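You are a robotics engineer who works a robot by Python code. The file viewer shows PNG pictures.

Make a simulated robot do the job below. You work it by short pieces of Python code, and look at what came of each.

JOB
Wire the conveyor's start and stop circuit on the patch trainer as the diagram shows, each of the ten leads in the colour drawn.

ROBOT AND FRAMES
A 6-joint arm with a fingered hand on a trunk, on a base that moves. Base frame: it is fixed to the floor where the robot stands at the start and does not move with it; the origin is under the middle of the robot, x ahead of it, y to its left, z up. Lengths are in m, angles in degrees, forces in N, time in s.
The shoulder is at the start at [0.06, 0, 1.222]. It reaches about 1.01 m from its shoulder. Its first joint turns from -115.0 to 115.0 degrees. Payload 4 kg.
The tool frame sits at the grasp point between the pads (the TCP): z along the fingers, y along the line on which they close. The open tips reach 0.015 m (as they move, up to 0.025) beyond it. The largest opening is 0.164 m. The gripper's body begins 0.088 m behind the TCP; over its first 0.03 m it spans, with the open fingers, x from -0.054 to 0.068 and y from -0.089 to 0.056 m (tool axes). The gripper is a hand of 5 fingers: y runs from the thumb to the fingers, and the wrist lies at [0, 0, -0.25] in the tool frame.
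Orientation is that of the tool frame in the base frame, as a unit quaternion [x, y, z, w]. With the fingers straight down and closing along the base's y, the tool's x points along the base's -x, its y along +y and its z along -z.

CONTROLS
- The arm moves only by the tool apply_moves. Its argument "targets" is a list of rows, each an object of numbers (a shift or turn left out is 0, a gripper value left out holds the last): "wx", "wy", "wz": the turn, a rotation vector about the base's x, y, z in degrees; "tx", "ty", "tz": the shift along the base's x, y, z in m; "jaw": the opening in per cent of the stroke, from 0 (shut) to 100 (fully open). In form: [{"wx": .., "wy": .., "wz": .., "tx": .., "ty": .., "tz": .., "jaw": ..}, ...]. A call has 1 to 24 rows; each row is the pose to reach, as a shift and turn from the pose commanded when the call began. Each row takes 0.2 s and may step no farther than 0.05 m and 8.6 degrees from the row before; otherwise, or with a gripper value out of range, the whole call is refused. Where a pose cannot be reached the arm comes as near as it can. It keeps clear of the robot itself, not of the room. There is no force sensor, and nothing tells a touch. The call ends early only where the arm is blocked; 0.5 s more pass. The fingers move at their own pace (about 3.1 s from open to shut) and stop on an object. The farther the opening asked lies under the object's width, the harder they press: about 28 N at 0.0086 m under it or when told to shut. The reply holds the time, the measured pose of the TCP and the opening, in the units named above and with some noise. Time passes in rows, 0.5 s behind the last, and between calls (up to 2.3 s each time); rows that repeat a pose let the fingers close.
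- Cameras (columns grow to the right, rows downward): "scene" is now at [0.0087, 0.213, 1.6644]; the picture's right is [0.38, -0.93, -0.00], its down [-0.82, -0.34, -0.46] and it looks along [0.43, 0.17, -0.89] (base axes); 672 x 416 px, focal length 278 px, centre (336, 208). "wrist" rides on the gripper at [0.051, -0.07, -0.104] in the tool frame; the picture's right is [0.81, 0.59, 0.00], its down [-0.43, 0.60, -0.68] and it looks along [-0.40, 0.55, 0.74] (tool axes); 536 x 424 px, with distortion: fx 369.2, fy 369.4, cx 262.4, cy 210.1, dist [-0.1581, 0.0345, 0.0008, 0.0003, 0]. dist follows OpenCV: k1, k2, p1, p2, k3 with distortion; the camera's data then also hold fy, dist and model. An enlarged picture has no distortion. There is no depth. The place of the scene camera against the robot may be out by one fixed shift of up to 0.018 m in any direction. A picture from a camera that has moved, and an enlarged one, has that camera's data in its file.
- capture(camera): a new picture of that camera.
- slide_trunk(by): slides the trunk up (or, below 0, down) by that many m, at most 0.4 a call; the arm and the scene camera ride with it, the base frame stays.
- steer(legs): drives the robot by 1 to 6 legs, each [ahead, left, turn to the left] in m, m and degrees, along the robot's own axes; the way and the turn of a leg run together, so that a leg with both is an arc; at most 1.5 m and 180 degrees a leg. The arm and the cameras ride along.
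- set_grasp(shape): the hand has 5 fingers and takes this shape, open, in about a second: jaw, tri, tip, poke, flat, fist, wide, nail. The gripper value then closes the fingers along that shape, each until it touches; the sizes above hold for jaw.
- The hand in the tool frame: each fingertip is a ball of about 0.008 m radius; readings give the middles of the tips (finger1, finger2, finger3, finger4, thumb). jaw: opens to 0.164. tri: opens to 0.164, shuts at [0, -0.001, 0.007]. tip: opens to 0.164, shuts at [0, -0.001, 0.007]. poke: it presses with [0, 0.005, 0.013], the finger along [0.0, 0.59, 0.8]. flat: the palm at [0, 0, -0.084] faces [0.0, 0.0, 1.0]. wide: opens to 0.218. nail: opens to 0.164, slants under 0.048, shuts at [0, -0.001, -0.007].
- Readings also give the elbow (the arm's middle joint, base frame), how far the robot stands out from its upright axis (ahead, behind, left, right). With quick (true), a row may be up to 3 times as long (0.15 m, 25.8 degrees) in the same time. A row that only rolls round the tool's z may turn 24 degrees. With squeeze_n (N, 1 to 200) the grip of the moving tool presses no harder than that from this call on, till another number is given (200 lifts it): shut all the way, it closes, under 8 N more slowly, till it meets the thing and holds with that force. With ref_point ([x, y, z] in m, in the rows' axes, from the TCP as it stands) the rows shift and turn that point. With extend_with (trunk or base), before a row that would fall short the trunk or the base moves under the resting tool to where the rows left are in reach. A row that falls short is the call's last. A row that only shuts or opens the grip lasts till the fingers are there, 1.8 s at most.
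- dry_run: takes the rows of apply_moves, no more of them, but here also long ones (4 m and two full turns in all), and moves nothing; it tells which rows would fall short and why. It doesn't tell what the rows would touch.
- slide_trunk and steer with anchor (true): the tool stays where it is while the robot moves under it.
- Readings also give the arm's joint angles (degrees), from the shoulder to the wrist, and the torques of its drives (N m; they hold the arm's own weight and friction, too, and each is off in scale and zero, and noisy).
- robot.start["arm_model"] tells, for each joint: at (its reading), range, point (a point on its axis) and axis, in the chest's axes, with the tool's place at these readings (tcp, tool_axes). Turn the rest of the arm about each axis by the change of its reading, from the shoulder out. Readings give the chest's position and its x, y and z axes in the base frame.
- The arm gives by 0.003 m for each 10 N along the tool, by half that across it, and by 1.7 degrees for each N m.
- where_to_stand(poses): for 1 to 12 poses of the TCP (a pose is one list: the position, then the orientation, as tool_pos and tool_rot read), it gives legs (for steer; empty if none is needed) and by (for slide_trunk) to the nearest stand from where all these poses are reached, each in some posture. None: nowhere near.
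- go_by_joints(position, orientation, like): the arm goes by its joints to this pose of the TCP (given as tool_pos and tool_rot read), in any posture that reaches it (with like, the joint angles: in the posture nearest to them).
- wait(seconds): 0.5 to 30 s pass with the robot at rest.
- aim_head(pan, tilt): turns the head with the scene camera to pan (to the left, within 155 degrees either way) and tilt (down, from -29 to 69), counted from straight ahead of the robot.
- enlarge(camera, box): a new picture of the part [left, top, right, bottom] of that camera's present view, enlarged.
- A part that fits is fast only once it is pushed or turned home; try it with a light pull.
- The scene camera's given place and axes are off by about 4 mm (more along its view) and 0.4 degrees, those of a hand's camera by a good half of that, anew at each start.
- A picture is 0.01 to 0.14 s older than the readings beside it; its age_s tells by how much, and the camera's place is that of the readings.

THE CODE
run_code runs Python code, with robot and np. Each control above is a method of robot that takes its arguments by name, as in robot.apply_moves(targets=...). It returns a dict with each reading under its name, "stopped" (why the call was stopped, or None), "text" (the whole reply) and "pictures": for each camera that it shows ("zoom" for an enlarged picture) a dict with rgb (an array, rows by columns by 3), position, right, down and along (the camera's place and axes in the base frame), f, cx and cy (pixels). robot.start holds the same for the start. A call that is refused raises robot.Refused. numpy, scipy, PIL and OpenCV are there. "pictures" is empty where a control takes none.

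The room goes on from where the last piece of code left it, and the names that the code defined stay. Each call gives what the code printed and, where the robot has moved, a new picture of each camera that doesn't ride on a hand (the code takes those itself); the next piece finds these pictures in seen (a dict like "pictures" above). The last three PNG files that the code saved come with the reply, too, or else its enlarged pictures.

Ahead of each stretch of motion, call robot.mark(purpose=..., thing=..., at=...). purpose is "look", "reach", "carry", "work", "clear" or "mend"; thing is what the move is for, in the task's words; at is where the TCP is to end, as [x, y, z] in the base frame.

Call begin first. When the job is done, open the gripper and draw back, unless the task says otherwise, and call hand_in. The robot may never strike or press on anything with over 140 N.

Request:
begin()

```text
The code runs in /workdir/runs/start0.
clock: 0.0
tool_pos: [0.4652, -0.229, 1.0989]
tool_rot: [0.0, 1.0, 0.0, -0.001]
gripper_width: 0.1639
shape: jaw
fingertips: [[0.0854, -0.0274, 0.0066], [0.0529, 0.0732, 0.007], [-0.0534, 0.0726, 0.007], [-0.0851, -0.0277, 0.0067], [0.0005, -0.0894, 0.0069]]
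joint angles: [29.6, 12.7, 0.0, 113.5, 0.0, 53.8, -119.6]
joint torques: [-0.94, -21.77, -0.48, -9.55, -0.13, -0.02, 0.02]
elbow: [0.1622, -0.0567, 1.5558]
trunk travel left (down, up): [-0.75, 0.24]
robot x, y, heading: [0.0004, -0.0021, -0.2]
stands out: [0.562, 0.308, 0.308, 0.328]
chest position: [0.0005, 0.0005, 1.2228]
chest axes: [[1.0, 0.0, -0.001], [0.0, 1.0, -0.0001], [0.001, 0.0001, 1.0]]
head pan, tilt: [22.2, 62.6]
at 0 s; pictures: scene
```

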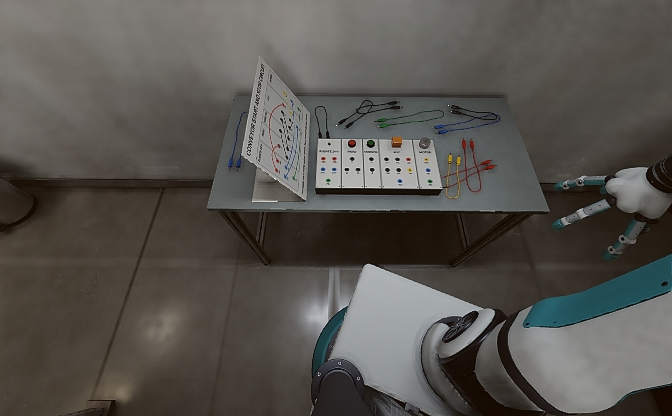

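```python
import json
s=robot.start
print({k:v for k,v in s.items() if k not in('pictures','text')})
p=s['pictures']['scene']; print({k:v for k,v in p.items() if k!='rgb'})
r=robot.enlarge(camera='scene',box=[200,40,560,240])
print(r['text'])
r=robot.enlarge(camera='scene',box=[230,50,330,210])
r=robot.enlarge(camera='scene',box=[305,120,455,210])
```

```text
{'stopped': None, 'clock': 0.0, 'tool_pos': [0.4652, -0.229, 1.0989], 'tool_rot': [0.0, 1.0, 0.0, -0.001], 'gripper_width': 0.1639, 'shape': 'jaw', 'fingertips': [[0.0854, -0.0274, 0.0066], [0.0529, 0.0732, 0.007], [-0.0534, 0.0726, 0.007], [-0.0851, -0.0277, 0.0067], [0.0005, -0.0894, 0.0069]], 'joint angles': [29.6, 12.7, 0.0, 113.5, 0.0, 53.8, -119.6], 'joint torques': [-0.94, -21.77, -0.48, -9.55, -0.13, -0.02, 0.02], 'elbow': [0.1622, -0.0567, 1.5558], 'trunk travel left (down, up)': [-0.75, 0.24], 'robot x, y, heading': [0.0004, -0.0021, -0.2], 'stands out': [0.562, 0.308, 0.308, 0.328], 'chest position': [0.0005, 0.0005, 1.2228], 'chest axes': [[1.0, 0.0, -0.001], [0.0, 1.0, -0.0001], [0.001, 0.0001, 1.0]], 'head pan, tilt': [22.2, 62.6], 'arm_model': {'at': [29.61, 12.75, 0.0, 113.46, -0.01, 53.79, -119.61], 'range': [[-112.0, 112.0], [-18.0, 155.0], [0.0, 0.0], [2.0, 147.0], [-164.0, 164.0], [-81.0, 81.0], [-172.0, 172.0]], 'point': [[0.0589, -0.0001, -0.0996], [0.0588, -0.0001, 0.0004], [0.079, -0.0117, 0.1036], [0.1592, -0.0574, 0.3359], [0.27, -0.1203, 0.2911], [0.463, -0.2299, 0.1288], [0.4631, -0.2299, 0.0588]], 'axis': [[0.001, 0.0001, -1.0], [0.494, 0.8694, 0.0006], [0.0, 0.0, 0.0], [0.494, 0.8694, 0.0006], [0.7021, -0.3985, -0.5901], [0.494, 0.8695, 0.0005], [0.001, 0.0, -1.0]], 'slides': [False, False, False, False, False, False, False], 'tcp': [0.4632, -0.2299, -0.1212], 'tool_axes': [[-1.0, -0.0001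, -0.001], [-0.0001, 1.0, 0.0], [0.001, 0.0, -1.0]]}}
{'position': array([0.0087, 0.213 , 1.6644]), 'right': array([ 3.778e-01, -9.259e-01, -3.000e-04]), 'down': array([-0.8225, -0.3355, -0.4593]), 'along': array([ 0.4251,  0.1737, -0.8883]), 'f': 278.4, 'cx': 336.0, 'cy': 208.0, 'age_s': 0.041}
1.87 times; it has an f, cx and cy of its own
at 0 s; pictures: 002_zoom.png, 003_zoom.png, 004_zoom.png
```

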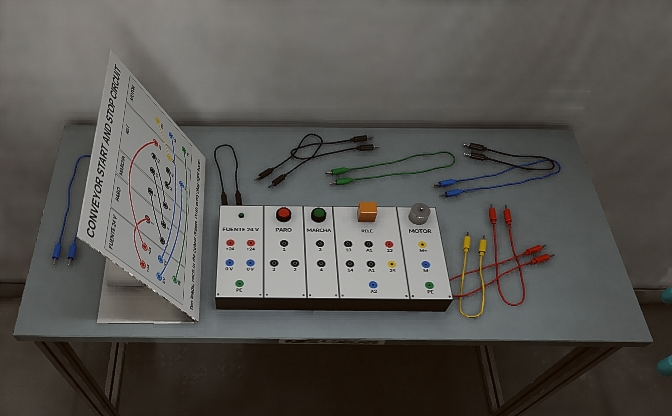

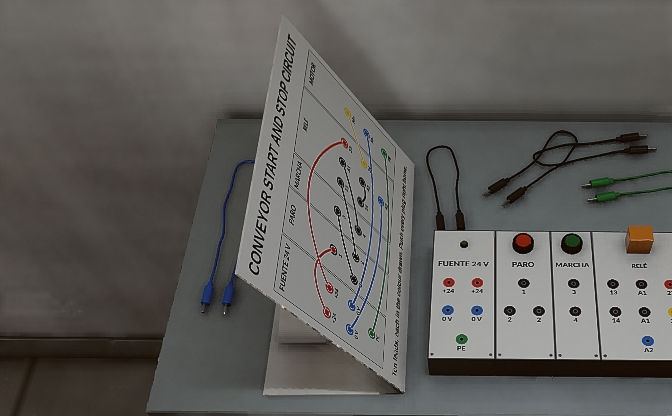

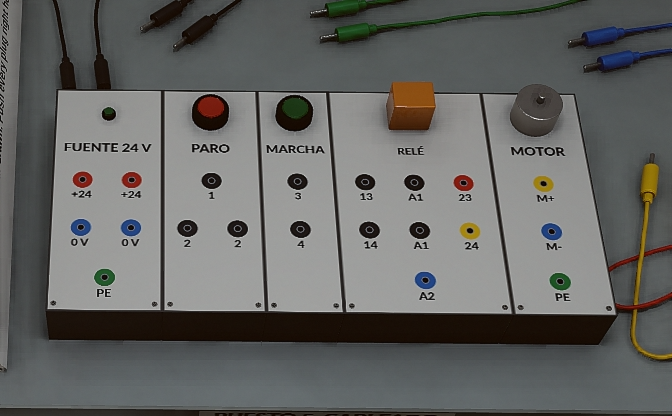

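```python
import cv2
from PIL import Image
def Z(box,cam='scene'):
    r=robot.enlarge(camera=cam,box=box); return r['pictures']['zoom']
def save(a,n): Image.fromarray(np.ascontiguousarray(a)).save(n)
za=Z([230,135,342,205]); zb=Z([230,95,342,165]); zc=Z([230,52,342,122])
for z in (za,zb,zc): print({k:v for k,v in z.items() if k!='rgb'}, z['rgb'].shape)
```

```text
{'position': array([0.0087, 0.213 , 1.6644]), 'right': array([ 3.778e-01, -9.259e-01, -3.000e-04]), 'down': array([-0.8225, -0.3355, -0.4593]), 'along': array([ 0.4251,  0.1737, -0.8883]), 'f': 1654.5, 'cx': 633.1, 'cy': 433.8, 'age_s': 0.041} (416, 672, 3)
{'position': array([0.0087, 0.213 , 1.6644]), 'right': array([ 3.778e-01, -9.259e-01, -3.000e-04]), 'down': array([-0.8225, -0.3355, -0.4593]), 'along': array([ 0.4251,  0.1737, -0.8883]), 'f': 1654.5, 'cx': 633.1, 'cy': 671.5, 'age_s': 0.041} (416, 672, 3)
{'position': array([0.0087, 0.213 , 1.6644]), 'right': array([ 3.778e-01, -9.259e-01, -3.000e-04]), 'down': array([-0.8225, -0.3355, -0.4593]), 'along': array([ 0.4251,  0.1737, -0.8883]), 'f': 1654.5, 'cx': 633.1, 'cy': 927.1, 'age_s': 0.041} (416, 672, 3)
at 0 s; pictures: 005_zoom.png, 006_zoom.png, 007_zoom.png
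```

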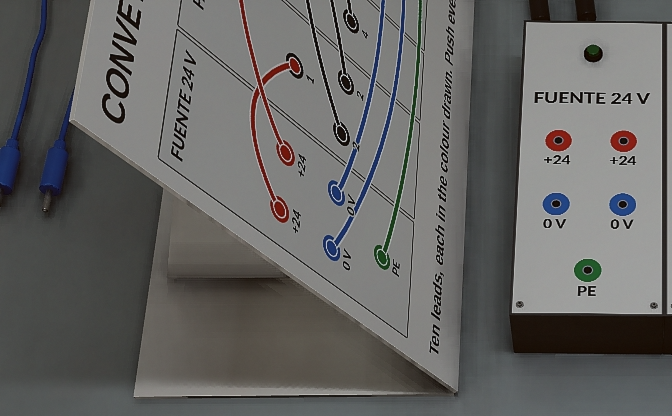

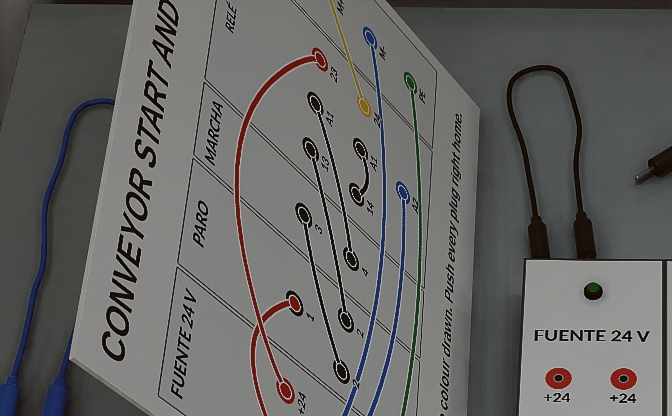

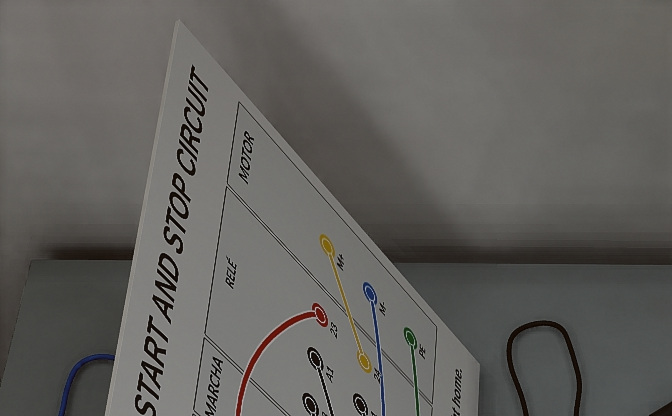

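```python
def mosaic(box,S=6,cam='scene'):
    p0=robot.capture(camera=cam)['pictures'][cam]
    l,t,r,b=box
    W,H=int((r-l)*S),int((b-t)*S)
    out=np.zeros((H,W,3),np.uint8)
    f=p0['f']*S; cx=(p0['cx']-l)*S; cy=(p0['cy']-t)*S
    w,h=p0['rgb'].shape[1]/S,p0['rgb'].shape[0]/S
    y=t
    while y<b:
        x=l
        while x<r:
            x0=min(x,p0['rgb'].shape[1]-w); y0=min(y,p0['rgb'].shape[0]-h)
            z=Z([x0,y0,x0+w,y0+h],cam)
            k=f/z['f']
            M=np.array([[k,0,cx-k*z['cx']],[0,k,cy-k*z['cy']]])
            im=cv2.warpAffine(z['rgb'],M,(W,H),flags=cv2.INTER_LINEAR)
            m=cv2.warpAffine(np.full(z['rgb'].shape[:2],255,np.uint8),M,(W,H))==255
            out[m]=im[m]
            x+=w-4
        y+=h-4
    q=dict(p0); q.update(rgb=out,f=f,cx=cx,cy=cy)
    return q
m0=mosaic([205,50,555,220])
save(m0['rgb'],'m0.png')
print(m0['rgb'].shape,m0['f'],m0['cx'],m0['cy'])
# card corners
def z2m(z,uv,m): return ((uv[0]-z['cx'])*m['f']/z['f']+m['cx'],(uv[1]-z['cy'])*m['f']/z['f']+m['cy'])
src=np.float32([z2m(za,(72,122),m0),z2m(zc,(179,20),m0),z2m(zc,(479,364),m0),z2m(za,(457,393),m0)])
Hh=cv2.getPerspectiveTransform(src,np.float32([[0,0],[1200,0],[1200,800],[0,800]]))
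save(cv2.warpPerspective(m0['rgb'],Hh,(1200,800),flags=cv2.INTER_CUBIC),'card.png')
```

```text
(1020, 2100, 3) 1670.3999999999999 786.0 948.0
at 0 s; pictures: card.png
```

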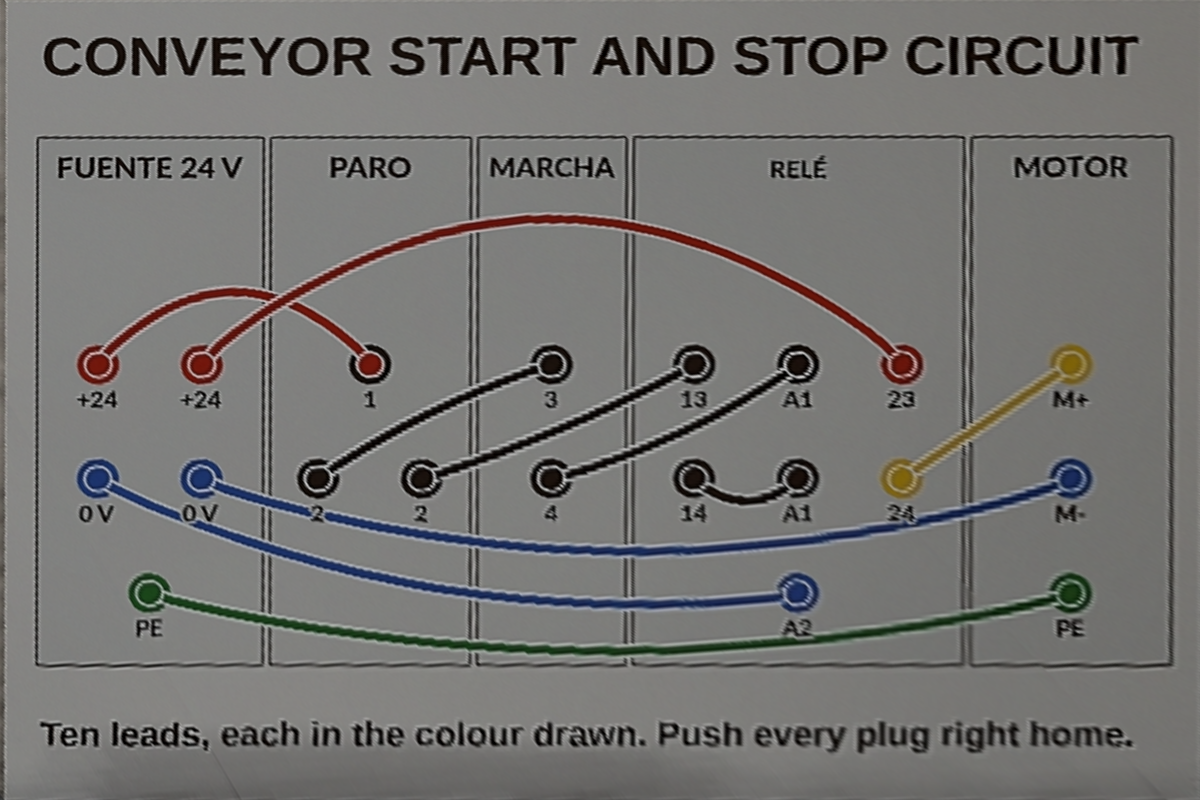

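View /workdir/runs/start0/m0.png

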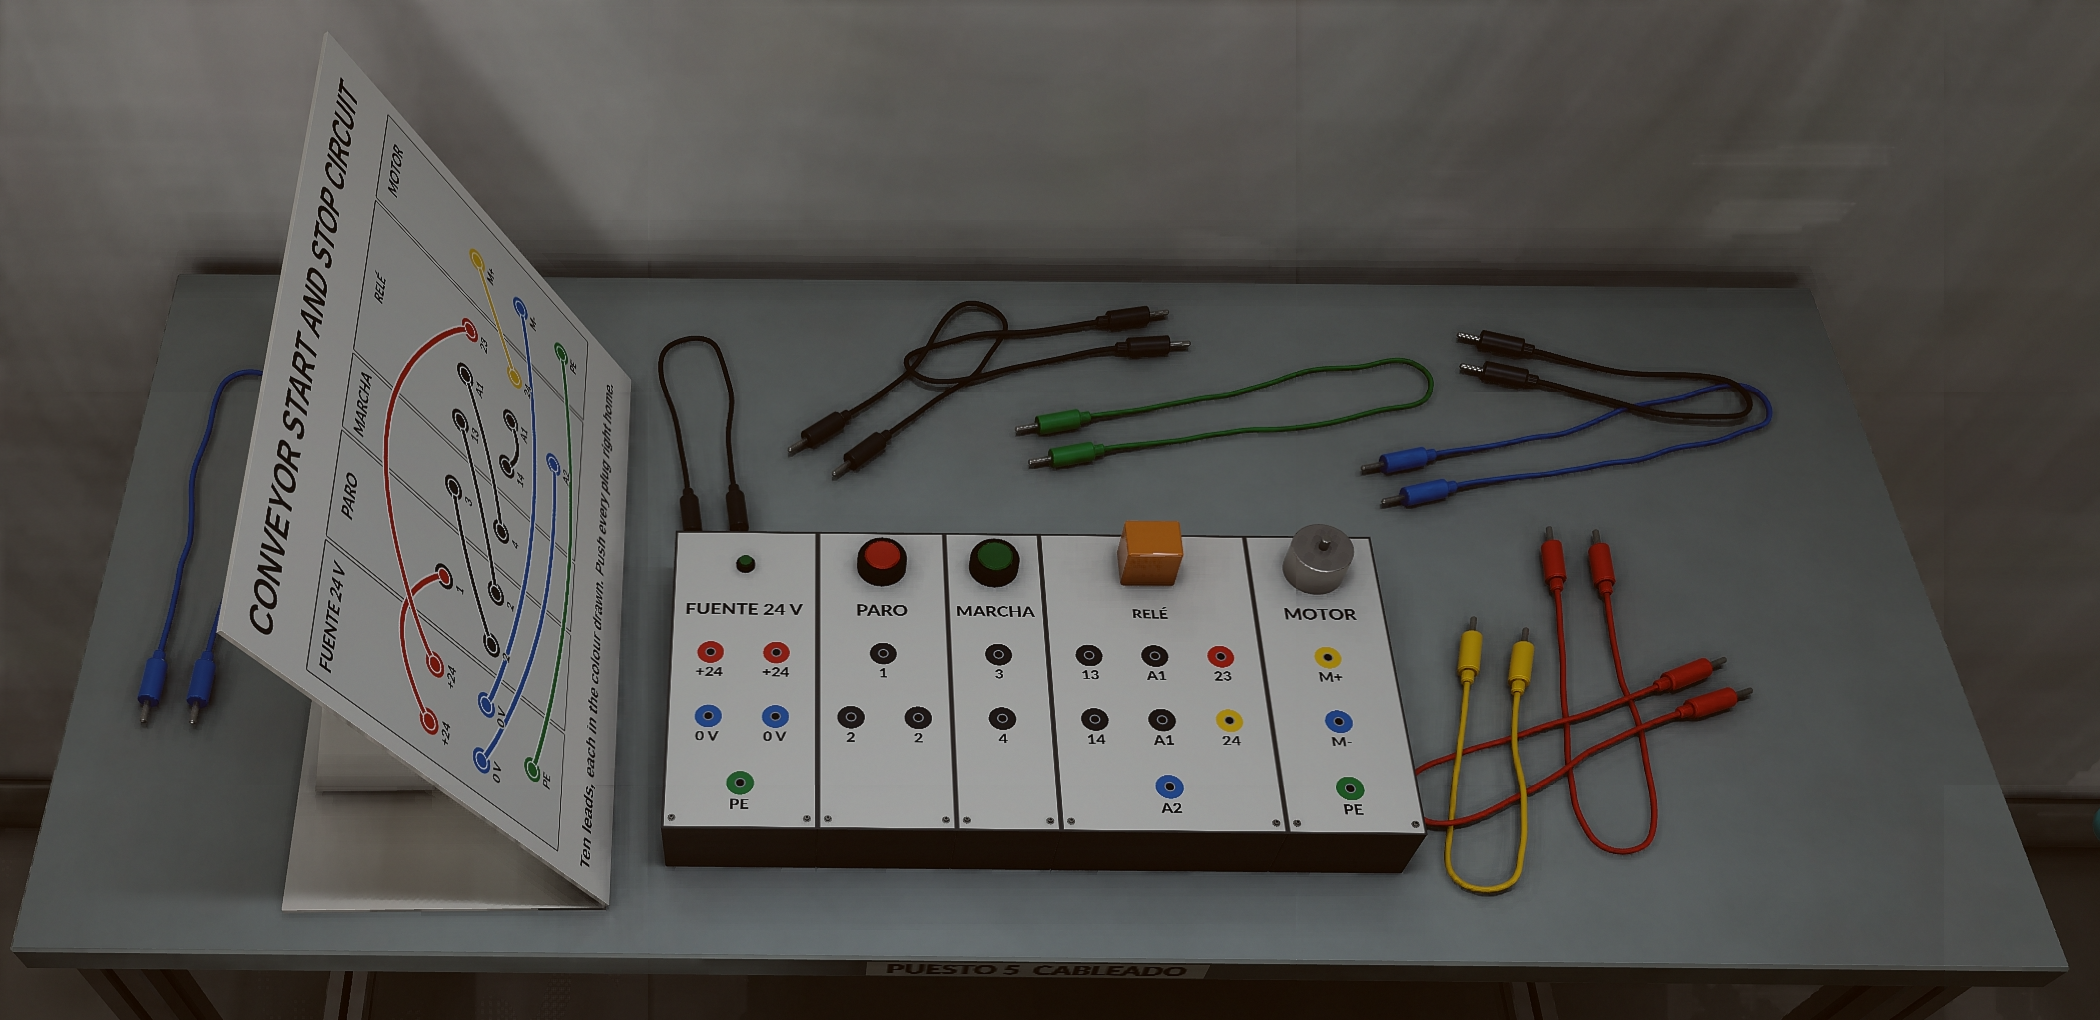

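```python
r=robot.capture(camera='wrist'); w0=r['pictures']['wrist']
print({k:v for k,v in w0.items() if k!='rgb'})
save(cv2.resize(w0['rgb'],None,fx=2,fy=2,interpolation=cv2.INTER_CUBIC),'w0.png')
```

```text
{'position': array([ 0.4168, -0.2996,  1.2022]), 'right': array([-8.084e-01,  5.885e-01, -4.000e-04]), 'down': array([0.4329, 0.5951, 0.6772]), 'along': array([ 0.3989,  0.5473, -0.7358]), 'f': 369.2, 'cx': 262.4, 'cy': 210.1, 'fy': 369.4, 'dist': array([-0.1581,  0.0345,  0.0008,  0.0003,  0.    ]), 'model': 'radial', 'age_s': 0.046}
at 0 s; pictures: w0.png
```

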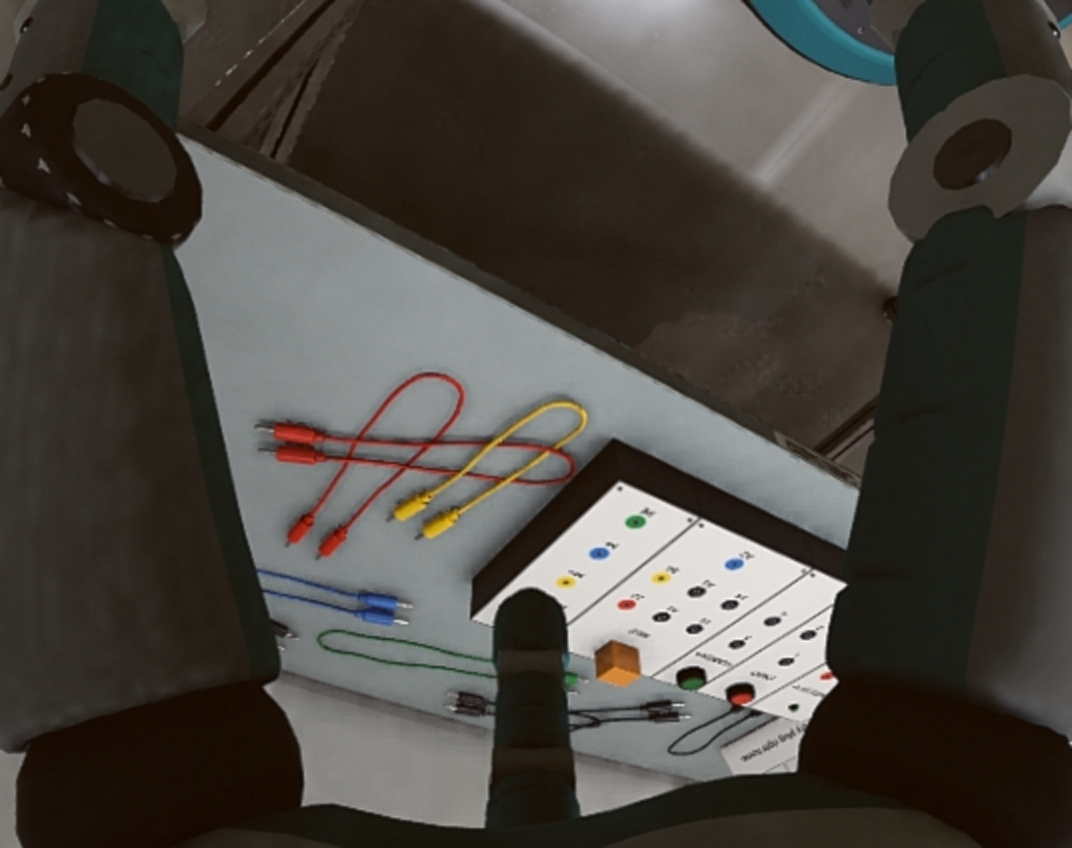

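```python
wz1=Z([230,200,430,360],'wrist'); wz2=Z([110,170,310,330],'wrist')
for z in (wz1,wz2): print({k:v for k,v in z.items() if k!='rgb'}, z['rgb'].shape)
save(cv2.resize(wz1['rgb'],None,fx=2,fy=2,interpolation=cv2.INTER_CUBIC),'wz1.png')
save(cv2.resize(wz2['rgb'],None,fx=2,fy=2,interpolation=cv2.INTER_CUBIC),'wz2.png')
```

```text
{'position': array([ 0.4168, -0.2996,  1.2022]), 'right': array([-8.084e-01,  5.885e-01, -4.000e-04]), 'down': array([0.4329, 0.5951, 0.6772]), 'along': array([ 0.3989,  0.5473, -0.7358]), 'f': 916.8, 'cx': 88.2, 'cy': 26.0, 'age_s': 0.046} (421, 536, 3)
{'position': array([ 0.4168, -0.2996,  1.2022]), 'right': array([-8.084e-01,  5.885e-01, -4.000e-04]), 'down': array([0.4329, 0.5951, 0.6772]), 'along': array([ 0.3989,  0.5473, -0.7358]), 'f': 933.1, 'cx': 408.0, 'cy': 104.5, 'age_s': 0.046} (421, 536, 3)
at 0 s; pictures: wz1.png, wz2.png
```

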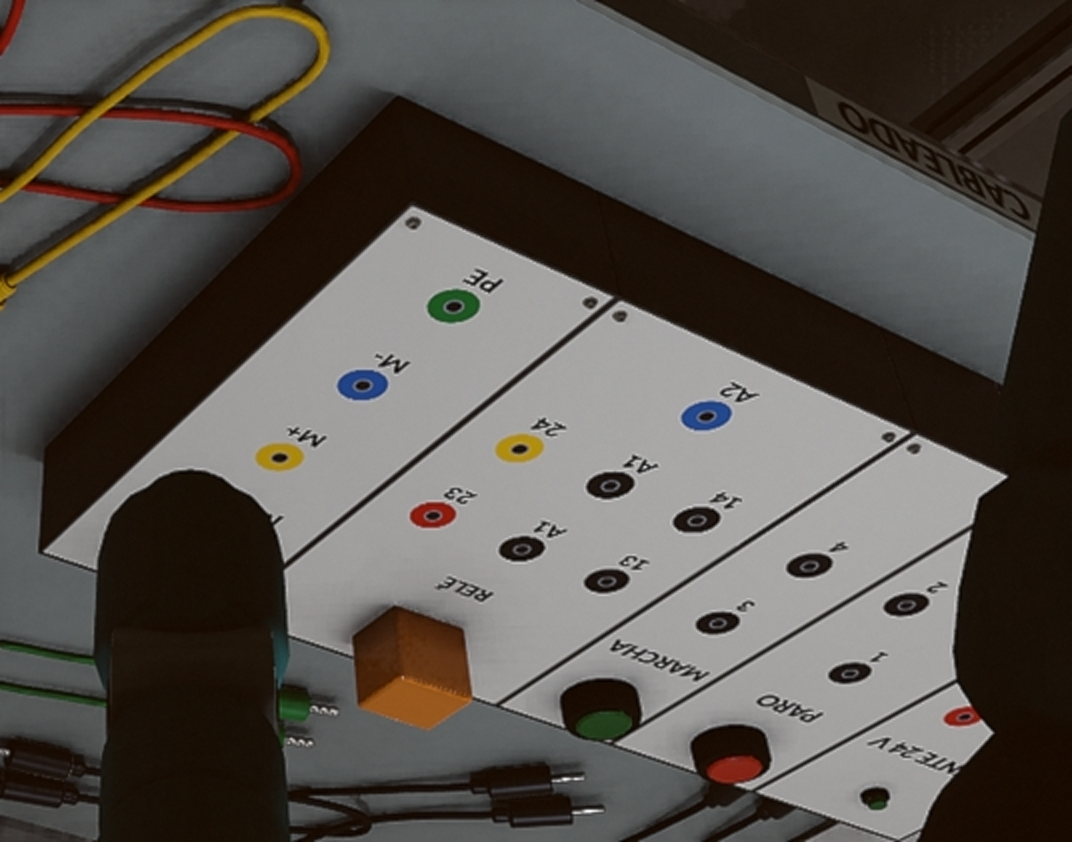

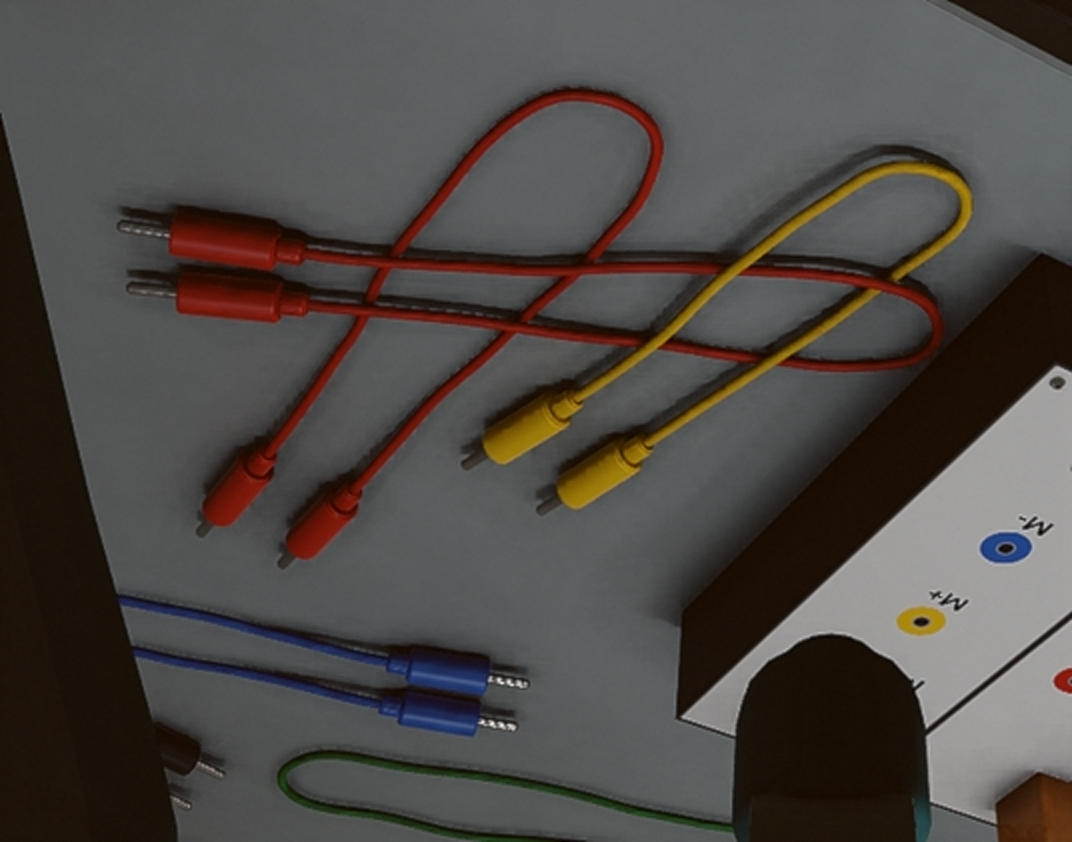

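```python
def ray(p,uv):
    u,v=uv
    if 'dist' in p and p.get('dist') is not None:
        K=np.array([[p['f'],0,p['cx']],[0,p.get('fy',p['f']),p['cy']],[0,0,1]])
        x,y=cv2.undistortPoints(np.array([[[u,v]]],float),K,np.array(p['dist'],float))[0,0]
    else: x,y=(u-p['cx'])/p['f'],(v-p['cy'])/p['f']
    d=x*np.array(p['right'])+y*np.array(p['down'])+np.array(p['along'])
    return np.array(p['position'],float),d/np.linalg.norm(d)
def proj(p,P):
    d=np.array(P,float)-p['position']; z=d@p['along']; x,y=d@p['right']/z,d@p['down']/z
    if 'dist' in p and p.get('dist') is not None:
        k1,k2,p1,p2,k3=p['dist']; r2=x*x+y*y; c=1+k1*r2+k2*r2*r2
        x,y=x*c+2*p1*x*y+p2*(r2+2*x*x),y*c+p1*(r2+2*y*y)+2*p2*x*y
    return np.stack([p['cx']+p['f']*x,p['cy']+p.get('fy',p['f'])*y],-1)
def onz(p,uv,z):
    o,d=ray(p,uv); return o+d*(z-o[2])/d[2]
def tri(rs):
    A=np.zeros((3,3));b=np.zeros(3)
    for o,d in rs:
        M=np.eye(3)-np.outer(d,d);A+=M;b+=M@o
    P=np.linalg.solve(A,b)
    return P,[np.linalg.norm(np.cross(P-o,d)) for o,d in rs]
np.set_printoptions(precision=4,suppress=True,linewidth=160)
sock_px={'+24L':(710,651.5),'+24R':(776,652),'0VL':(708,715.5),'0VR':(775,716),'PEL':(740,782),'1':(883,653),'2L':(851,717),'2R':(918,717.5),'3':(998,654),'4':(1002,718),'13':(1089,655),'14':(1094.5,719),'A1T':(1154.5,656),'A1B':(1161.5,720),'23':(1220.5,656.5),'24':(1229,720),'A2':(1169.5,786.5),'M+':(1327.5,657),'M-':(1338.5,721.5),'PER':(1350,788)}
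w1={'PER':(453,306),'M-':(362,385),'M+':(280,457),'A2':(707,416),'24':(519,449),'23':(433,515),'A1B':(611,485),'A1T':(522,549),'14':(697,519),'13':(607,580),'4':(810,565),'3':(717,623),'2R':(906,604),'1':(850,672),'+24R':(964,716)}
for k,uv in w1.items():
    P,e=tri([ray(m0,sock_px[k]),ray(wz1,(uv[0]/2,uv[1]/2))]); print(k,P,np.round(e,4))
print('corner bottom',tri([ray(m0,(1402,872)),ray(wz1,(398/2,96/2))]))
print('corner top',tri([ray(m0,(1426,832)),ray(wz1,(413/2,205/2))]))
print('corner top back',tri([ray(m0,(1369,538)),ray(wz1,(41/2,551/2))]))
for a,b in [((1726,660),(127,288)),((1752,691),(118,226)),((1549,527),(280,567)),((1596,530),(199,534)),((1473,617),(538,513)),((1526,628),(463,468)),((1361,469),(518,725)),((1381,503),(529,683))]:
    print(tri([ray(m0,a),ray(wz2,(b[0]/2,b[1]/2))]))
```

```text
PER [0.6137 0.1086 0.8428] [0.0076 0.0076]
M- [0.6577 0.1261 0.8423] [0.0073 0.0073]
M+ [0.7017 0.1438 0.8422] [0.0074 0.0074]
A2 [0.5743 0.2055 0.8439] [0.0077 0.0077]
24 [0.6335 0.1864 0.8431] [0.0075 0.0075]
23 [0.6772 0.2038 0.8427] [0.0074 0.0074]
A1B [0.6181 0.2233 0.8433] [0.0076 0.0076]
A1T [0.6622 0.2408 0.843 ] [0.0074 0.0074]
14 [0.6035 0.2601 0.8433] [0.0079 0.0079]
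13 [0.6474 0.2776 0.8431] [0.0078 0.0078]
4 [0.5831 0.311  0.8437] [0.008 0.008]
3 [0.6274 0.3287 0.8433] [0.0077 0.0077]
2R [0.5648 0.3571 0.8437] [0.0079 0.0079]
1 [0.6012 0.3932 0.8434] [0.008 0.008]
+24R [0.5774 0.4534 0.8436] [0.008 0.008]
corner bottom (array([0.5996, 0.0601, 0.7992]), [np.float64(0.007867656715259946), np.float64(0.00786765671526004)])
corner top (array([0.5999, 0.0613, 0.8436]), [np.float64(0.007877909073489623), np.float64(0.007877909073489498)])
corner top back (array([0.8047, 0.1424, 0.8408]), [np.float64(0.006997349275951755), np.float64(0.006997349275951634)])
(array([ 0.8341, -0.0949,  0.7986]), [np.float64(0.0061552849515399575), np.float64(0.006155284951539847)])
(array([ 0.8158, -0.1137,  0.7984]), [np.float64(0.00616942040704533), np.float64(0.0061694204070453776)])
(array([0.9002, 0.0303, 0.8001]), [np.float64(0.006150845880095635), np.float64(0.006150845880095702)])
(array([0.9102, 0.0008, 0.7993]), [np.float64(0.006260148849503035), np.float64(0.006260148849503123)])
(array([0.8046, 0.0616, 0.8009]), [np.float64(0.00675311820367789), np.float64(0.006753118203677833)])
(array([0.8087, 0.0283, 0.8009]), [np.float64(0.006680624440431989), np.float64(0.006680624440431739)])
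(array([0.9019, 0.1581, 0.8004]), [np.float64(0.006911788796899371), np.float64(0.006911788796899663)])
(array([0.8781, 0.1385, 0.8002]), [np.float64(0.006485852812293211), np.float64(0.006485852812293225)])
at 0 s; pictures: none, as the robot has not moved
```

```python
from scipy.spatial.transform import Rotation as Rot
mh=mosaic([540,150,672,280])
R0=Rot.from_quat(s['tool_rot']).as_matrix()
im=mh['rgb'].copy()
im=np.clip(im.astype(float)*1.6,0,255).astype(np.uint8)
for t in s['fingertips']:
    P=np.array(s['tool_pos'])+R0@np.array(t); uv=proj(mh,P); rr=0.008*mh['f']/((P-mh['position'])@mh['along'])
    print(P,uv,rr); cv2.circle(im,tuple(int(x) for x in uv),int(rr),(255,0,0),1)
save(im,'mh.png')
```

```text
[ 0.3798 -0.2564  1.0925] [419.8876 676.6477] 22.872048650790912
[ 0.4123 -0.1558  1.092 ] [115.9787 496.2938] 21.694857170963434
[ 0.5186 -0.1564  1.0918] [127.0898 266.0275] 20.209477296159413
[ 0.5503 -0.2567  1.092 ] [402.1672 284.4945] 20.337313473520034
[ 0.4647 -0.3184  1.092 ] [595.5563 529.1129] 21.90697238920442
at 0 s; pictures: mh.png
```

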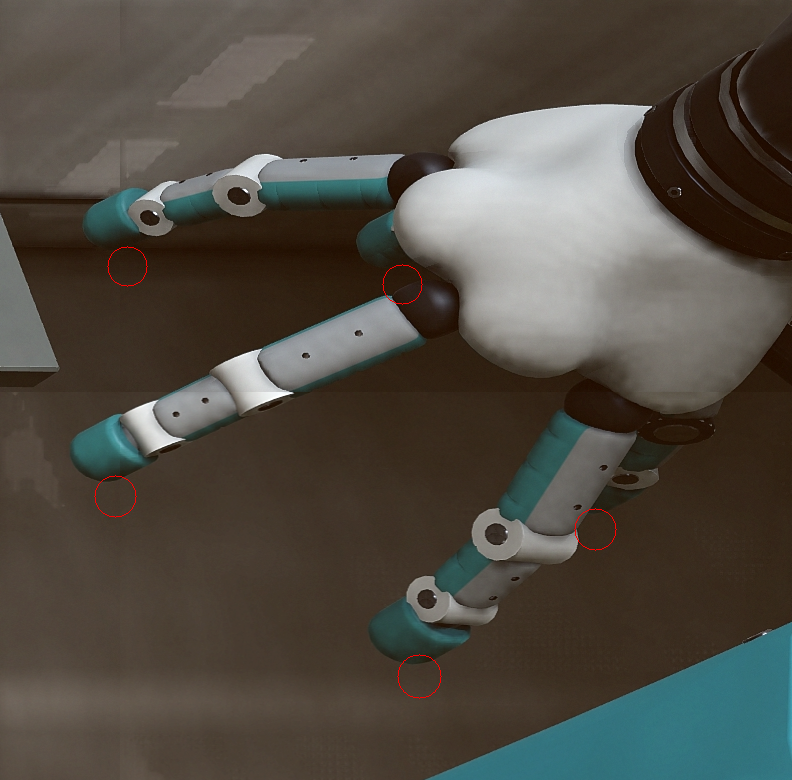

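```python
from scipy.optimize import least_squares
def corr(p,dp,dr):
    q=dict(p); R=Rot.from_rotvec(dr).as_matrix()
    q['position']=np.array(p['position'])+dp
    for k in('right','down','along'): q[k]=R@np.array(p[k])
    return q
tips_obs={0:(395,632),1:(96,452),2:(107,224),3:(381,242)}
keys=list(w1)
def res(x):
    sc=lambda p:corr(p,x[0:3],x[3:6]); wc=corr(wz1,x[6:9],x[9:12]); zp=x[12]
    r=list(x[0:3]/0.012)+list(x[3:6]/np.radians(0.3))+list(x[6:9]/0.002)+list(x[9:12]/np.radians(0.2))
    for i,uv in tips_obs.items():
        P=np.array(s['tool_pos'])+R0@np.array(s['fingertips'][i]); r+=list((proj(sc(mh),P)-uv)/5)
    for k in keys:
        r+=list((onz(sc(m0),sock_px[k],zp)-onz(wc,np.array(w1[k])/2,zp))[:2]/0.0005)
    return np.array(r)
x0=np.zeros(13);x0[12]=0.84
sol=least_squares(res,x0); x=sol.x; print(x[:3],np.degrees(x[3:6]),x[6:9],np.degrees(x[9:12]),x[12],sol.cost)
print(np.sqrt(np.diag(np.linalg.inv(sol.jac.T@sol.jac))))
m0c=corr(m0,x[:3],x[3:6]); wz1c=corr(wz1,x[6:9],x[9:12]); wz2c=corr(wz2,x[6:9],x[9:12]); ZP=x[12]
print('corner bottom',tri([ray(m0c,(1402,872)),ray(wz1c,(398/2,96/2))]))
for a,b in [((1726,660),(127,288)),((1752,691),(118,226)),((1549,527),(280,567)),((1596,530),(199,534)),((1473,617),(538,513)),((1526,628),(463,468)),((1361,469),(518,725)),((1381,503),(529,683))]:
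    print(tri([ray(m0c,a),ray(wz2c,(b[0]/2,b[1]/2))]))
S={k:onz(m0c,v,ZP) for k,v in sock_px.items()}
ex=S['M+']-S['+24L']; print(np.degrees(np.arctan2(ex[1],ex[0])))
ex/=np.linalg.norm(ex); ey=np.cross([0,0,1],ex)
for k in S: print(k,S[k],np.round([(S[k]-S['+24L'])@ex,(S[k]-S['+24L'])@ey],4))
```

```text
[-0.0077 -0.0109 -0.0094] [-0.1938  0.0688 -0.0953] [-0.0012 -0.0012  0.0003] [0.2686 0.0027 0.0197] 0.8507481719447965 5.909601334793135
[0.0042 0.0046 0.0057 0.0038 0.0036 0.0033 0.0015 0.0017 0.0017 0.0018 0.0022 0.0029 0.0033]
corner bottom (array([0.5871, 0.0494, 0.808 ]), [np.float64(6.984016019196987e-05), np.float64(6.98401601918339e-05)])
(array([ 0.81  , -0.1031,  0.8137]), [np.float64(6.962883548807727e-05), np.float64(6.962883548835632e-05)])
(array([ 0.7921, -0.1212,  0.8136]), [np.float64(0.00014921407888317107), np.float64(0.00014921407888346744)])
(array([0.8758, 0.0186, 0.8135]), [np.float64(1.3596473313086964e-05), np.float64(1.3596473313092812e-05)])
(array([ 0.8847, -0.0102,  0.8134]), [np.float64(0.00026307310820642625), np.float64(0.0002630731082065367)])
(array([0.7846, 0.0495, 0.8127]), [np.float64(1.1835068192289749e-05), np.float64(1.1835068192352917e-05)])
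(array([0.7881, 0.0169, 0.8132]), [np.float64(9.683516117646788e-06), np.float64(9.683516117737209e-06)])
(array([0.8795, 0.1435, 0.8121]), [np.float64(0.00039575085144376467), np.float64(0.0003957508514438798)])
(array([0.8562, 0.1245, 0.8119]), [np.float64(7.999530181345629e-05), np.float64(7.99953018134755e-05)])
-68.42547387067846
+24L [0.5516 0.4725 0.8507] [0. 0.]
+24R [0.5661 0.4359 0.8507] [0.0393 0.0001]
0VL [0.5087 0.4553 0.8507] [ 0.0002 -0.0462]
0VR [0.5231 0.419  0.8507] [ 0.0393 -0.0461]
PEL [0.4734 0.4202 0.8507] [ 0.0199 -0.0919]
1 [0.5895 0.3767 0.8507] [0.103 0.   ]
2L [0.5392 0.3777 0.8507] [ 0.0836 -0.0463]
2R [0.5536 0.3414 0.8507] [ 0.1226 -0.0462]
3 [0.6147 0.313  0.8507] [0.1715 0.    ]
4 [0.5718 0.296  0.8507] [ 0.1716 -0.0461]
13 [0.6344 0.2626 0.8507] [ 0.2257 -0.0001]
14 [0.5915 0.2458 0.8507] [ 0.2255 -0.0462]
A1T [0.6485 0.2262 0.8507] [ 0.2646 -0.0004]
A1B [0.6056 0.2094 0.8507] [ 0.2645 -0.0465]
23 [0.663  0.1897 0.8507] [ 0.3039 -0.0003]
24 [0.6205 0.173  0.8507] [ 0.3038 -0.046 ]
A2 [0.5631 0.1923 0.8507] [ 0.2647 -0.0923]
M+ [0.6867 0.1306 0.8507] [0.3676 0.    ]
M- [0.6435 0.1136 0.8507] [ 0.3675 -0.0464]
PER [0.601  0.0967 0.8507] [ 0.3676 -0.0922]
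at 0 s; pictures: none, as the robot has not moved
```

```python
O=S['+24L'].copy(); O[2]=0
EZ=np.array([0,0,1.])
def B(u,v,z): return O+u*ex+v*ey+z*EZ
def T(P): d=np.array(P)-O; return np.array([d@ex,d@ey,d[2]])
def ortho(p,ur,vr,z,res=0.0007,grid=0.05,gain=1.5):
    us=np.arange(ur[0],ur[1],res); vs=np.arange(vr[1],vr[0],-res)
    U,V=np.meshgrid(us,vs); P=O+U[...,None]*ex+V[...,None]*ey+z*EZ
    uv=proj(p,P.reshape(-1,3)).reshape(U.shape+(2,)).astype(np.float32)
    im=cv2.remap(p['rgb'],uv[...,0],uv[...,1],cv2.INTER_CUBIC)
    im=np.clip(255*(im/255.)**(1/gain),0,255).astype(np.uint8)
    if grid:
        for g in np.arange(np.ceil(ur[0]/grid)*grid,ur[1],grid):
            c=int(round((g-ur[0])/res)); cv2.line(im,(c,0),(c,8),(255,255,0),1); cv2.putText(im,'%g'%round(g,3),(c-14,20),0,0.38,(255,255,0),1)
            for h in np.arange(np.ceil(vr[0]/grid)*grid,vr[1],grid):
                rr=int(round((vr[1]-h)/res)); cv2.drawMarker(im,(c,rr),(0,255,255),cv2.MARKER_CROSS,5,1)
        for h in np.arange(np.ceil(vr[0]/grid)*grid,vr[1],grid):
            rr=int(round((vr[1]-h)/res)); cv2.putText(im,'%g'%round(h,3),(2,rr+4),0,0.38,(255,255,0),1)
    return im
save(ortho(m0c,(-0.45,0.85),(-0.22,0.42),0.812),'map.png')
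print('robot in T',T([0,0,0]))
for n,uv in dict(FL=(12,950),FR=(2066,968),BL=(178,275),BR=(1812,288),cardFR=(608,905),cardBR=(630,385),cardFL=(283,909)).items(): print(n,T(onz(m0c,uv,0.806)))
for n,uv in dict(FL=(662,826),FR=(1426,832),BL=(677,532),BR=(1369,538)).items(): print(n,T(onz(m0c,uv,ZP)))
# card top corners: same v as the bottom ones
for uv,uvb in (((217,632),(608,905)),((326,33),(630,385))):
    vb=T(onz(m0c,uvb,0.806))[1]; o,d=ray(m0c,uv); t=(vb-T(o)[1])/(d@ey); print('top',T(o+t*d))
```

```text
robot in T [ 0.2366 -0.6866  0.    ]
FL [-0.3945 -0.181   0.806 ]
FR [ 0.7756 -0.1803  0.806 ]
BL [-0.3957  0.365   0.806 ]
BR [0.7793 0.3658 0.806 ]
cardFR [-0.0563 -0.1482  0.806 ]
cardBR [-0.0648  0.2612  0.806 ]
cardFL [-0.2439 -0.1528  0.806 ]
FL [-0.0233 -0.1217  0.8507]
FR [ 0.4061 -0.121   0.8507]
BL [-0.0232  0.0915  0.8507]
BR [0.406  0.0916 0.8507]
top [-0.2075 -0.1482  1.0566]
top [-0.2128  0.2612  1.0623]
at 0 s; pictures: map.png
```

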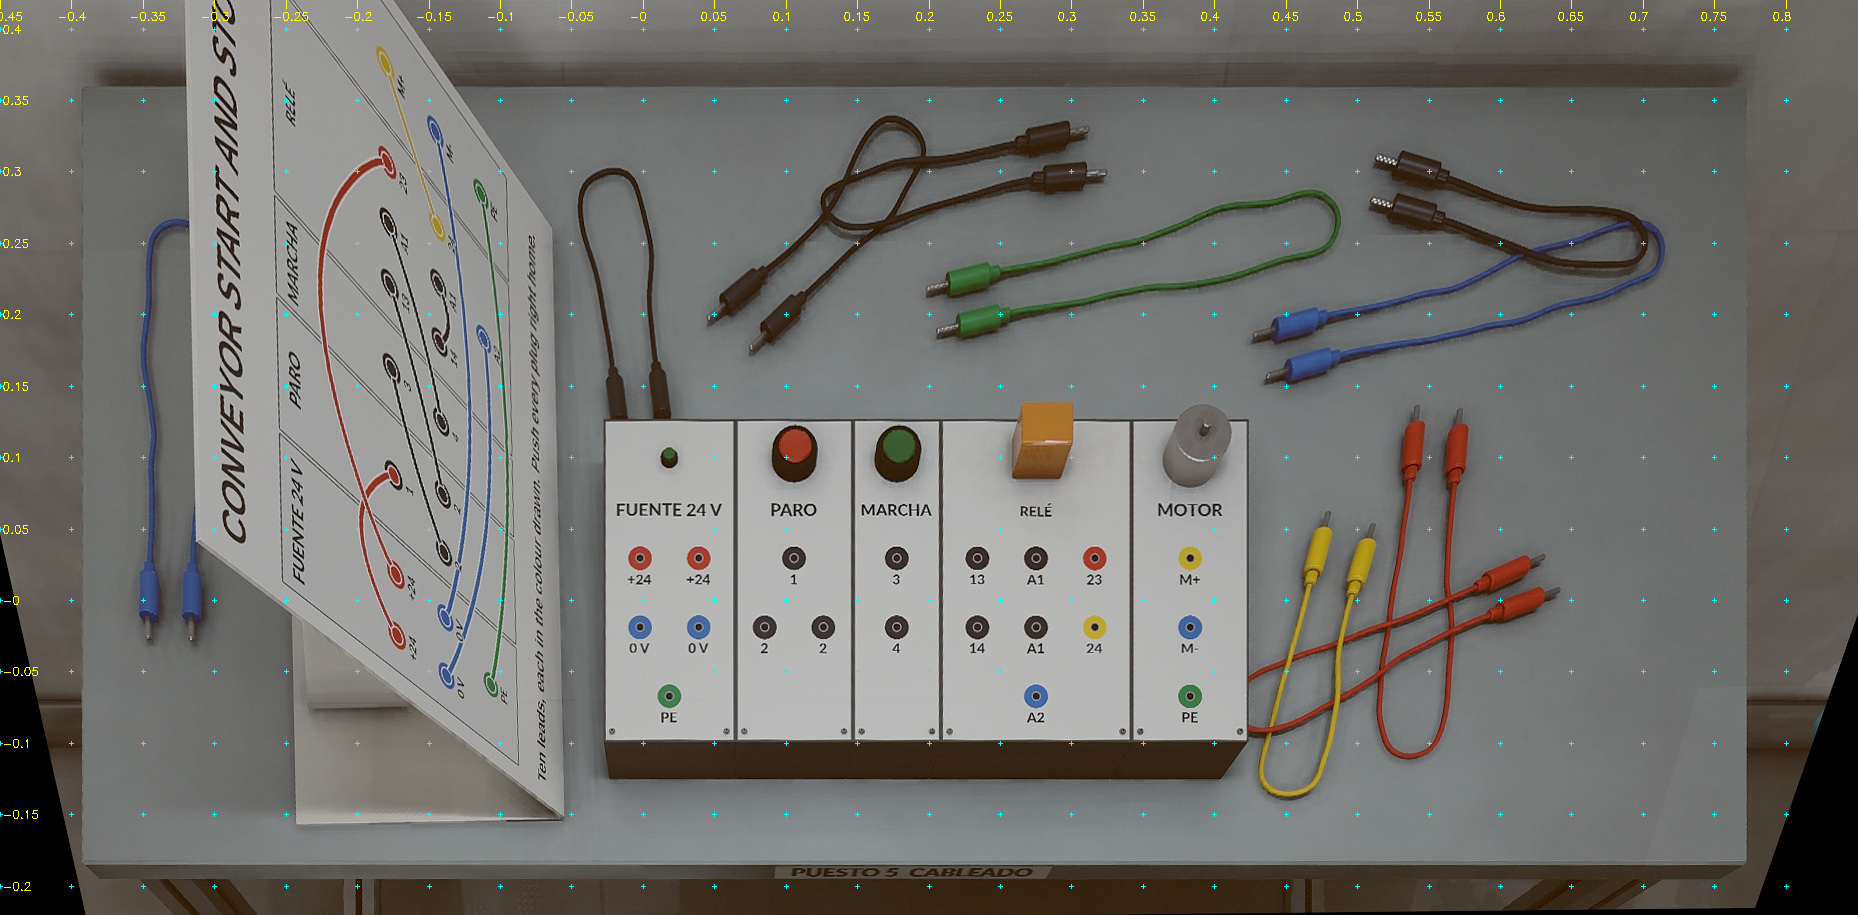

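```python
robot.mark(purpose='reach',thing='yellow lead plug',at=[float(c) for c in B(0.505,0.025,0.815)])
r=robot.set_grasp(shape='nail'); print(r['text'])
mh2=mosaic([520,130,672,290]); 
save(np.clip(mh2['rgb']*1.5,0,255).astype(np.uint8),'mh2.png')
w=robot.capture(camera='wrist')['pictures']['wrist']; save(w['rgb'],'w.png')
```

```text
clock: 0.9
tool_pos: [0.4653, -0.2293, 1.0992]
tool_rot: [0.0, 1.0, 0.0, -0.001]
gripper_width: 0.1639
shape: nail
fingertips: [[0.1117, -0.0357, -0.0103], [0.0529, 0.0732, 0.007], [-0.0534, 0.0726, 0.007], [-0.1129, -0.0367, -0.0096], [0.0005, -0.0894, 0.0069]]
joint angles: [29.6, 12.8, 0.0, 113.4, -0.1, 53.9, -119.6]
joint torques: [-0.41, -22.11, -0.31, -9.04, -0.15, -0.11, 0.05]
elbow: [0.1622, -0.0567, 1.5558]
trunk travel left (down, up): [-0.75, 0.24]
robot x, y, heading: [0.0004, -0.0021, -0.2]
stands out: [0.591, 0.308, 0.308, 0.329]
chest position: [0.0005, 0.0005, 1.2228]
chest axes: [[1.0, 0.0, -0.001], [0.0, 1.0, -0.0001], [0.001, 0.0001, 1.0]]
head pan, tilt: [22.2, 62.6]
at 1 s; pictures: scene, mh2.png, w.png
```

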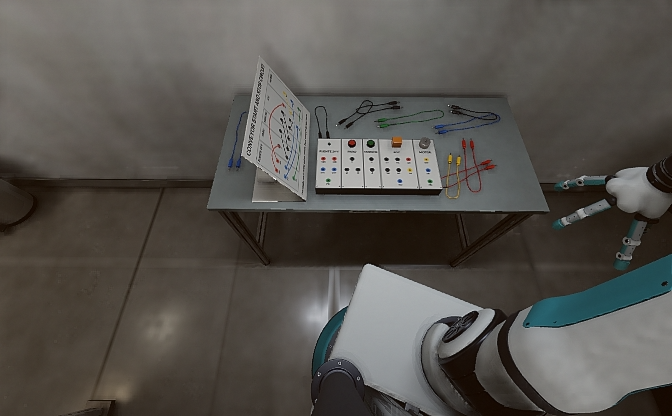

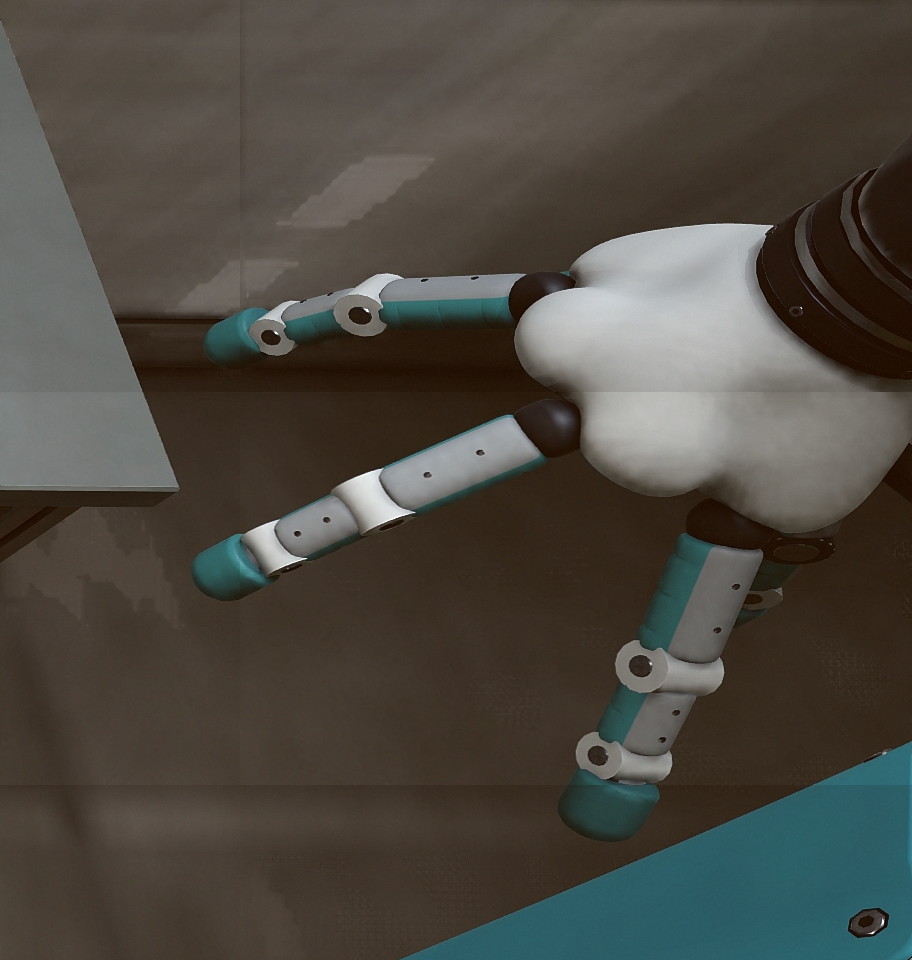

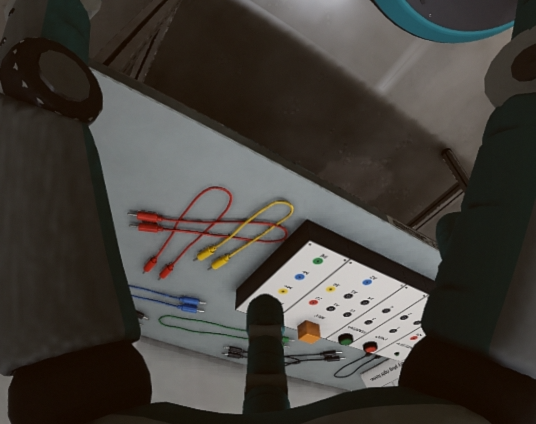

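```python
SC=(x[:3].copy(),x[3:6].copy())
mh2c=corr(mh2,*SC)
tp=np.array(r['tool_pos'])
def inplane(uv,az):
    o,d=ray(mh2c,uv); o=R0.T@(o-tp); d=R0.T@d
    n=np.array([-np.sin(az),np.cos(az),0]); P=o-d*(o@n)/(d@n); return np.round([np.hypot(P[0],P[1]),P[2]],4)
for az,pts in ((126,[(540,300),(366,305),(275,328),(230,340)]),(54,[(545,428),(370,500),(265,548),(217,572)]),(-18,[(722,522),(675,668),(625,760),(605,812)])):
    print(az,[inplane(p,np.radians(az)) for p in pts])
AM=s['arm_model']; q_at=np.array(AM['at']); JR=np.array(AM['range']); JP=np.array(AM['point']); JA=np.array(AM['axis'])
TA=np.array(AM['tool_axes']).T; TP=np.array(AM['tcp'])
def fk(q,full=False):
    R=np.eye(3); t=np.zeros(3); pts=[];ax=[]
    for i in range(7):
        pts.append(R@JP[i]+t); ax.append(R@JA[i])
        if i==2: continue
        Ri=Rot.from_rotvec(JA[i]/np.linalg.norm(JA[i])*np.radians(q[i]-q_at[i])).as_matrix()
        t=t+R@(JP[i]-Ri@JP[i]); R=R@Ri
    if full: return R@TP+t,R@TA,np.array(pts),np.array(ax)
    return R@TP+t,R@TA
IDX=[0,1,3,4,5,6]
def ik(p,Rm,q0,it=40):
    q=np.array(q0,float)
    for _ in range(it):
        pp,RR,pts,ax=fk(q,True)
        e=np.r_[p-pp,0.3*Rot.from_matrix(Rm@RR.T).as_rotvec()]
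        if np.linalg.norm(e)<2e-5: break
        J=np.array([np.r_[np.cross(ax[i],pp-pts[i]),0.3*ax[i]] for i in IDX]).T
        dq=np.linalg.solve(J.T@J+1e-6*np.eye(6),J.T@e); m=np.abs(dq).max()
        if m>0.4: dq*=0.4/m
        q[IDX]+=np.degrees(dq)
    return q,np.linalg.norm(e)
print(fk(q_at)); print(fk([0,0,0,0,0,0,0],True))
print(T(m0c['position']))
save(np.clip(mosaic([100,60,672,330],S=2)['rgb']*2.0,0,255).astype(np.uint8),'wide.png')
```

```text
126 [array([ 0.0441, -0.0858]), array([ 0.0734, -0.0441]), array([ 0.0851, -0.0127]), array([0.0911, 0.0044])]
54 [array([ 0.0425, -0.0836]), array([ 0.0733, -0.0459]), array([ 0.0875, -0.014 ]), array([0.0918, 0.0048])]
-18 [array([ 0.0448, -0.0855]), array([ 0.0814, -0.054 ]), array([ 0.1033, -0.0271]), array([ 0.117, -0.014])]
(array([ 0.4632, -0.2299, -0.1212]), array([[-1.    , -0.0001,  0.001 ],
       [-0.0001,  1.    ,  0.    ],
       [-0.001 ,  0.    , -1.    ]]))
(array([ 0.0578, -0.0002,  1.0074]), array([[-0.0002, -1.    , -0.001 ],
       [ 1.    , -0.0002, -0.0001],
       [ 0.0001, -0.001 ,  1.    ]]), array([[ 0.0589, -0.0001, -0.0996],
       [ 0.0588, -0.0001,  0.0004],
       [ 0.0587, -0.0002,  0.1062],
       [ 0.0974, -0.0002,  0.3531],
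       [ 0.0583, -0.0002,  0.4824],
       [ 0.0581, -0.0002,  0.7574],
       [ 0.058 , -0.0002,  0.8274]]), array([[ 0.001 ,  0.0001, -1.    ],
       [-0.0001,  0.9999,  0.0001],
       [ 0.    ,  0.    ,  0.    ],
       [-0.0001,  0.9999,  0.0001],
       [-0.001 , -0.0001,  1.    ],
       [-0.0001,  1.    ,  0.0001],
       [-0.001 , -0.0001,  1.    ]]))
[ 0.049  -0.6114  1.655 ]
at 1 s; pictures: wide.png
```

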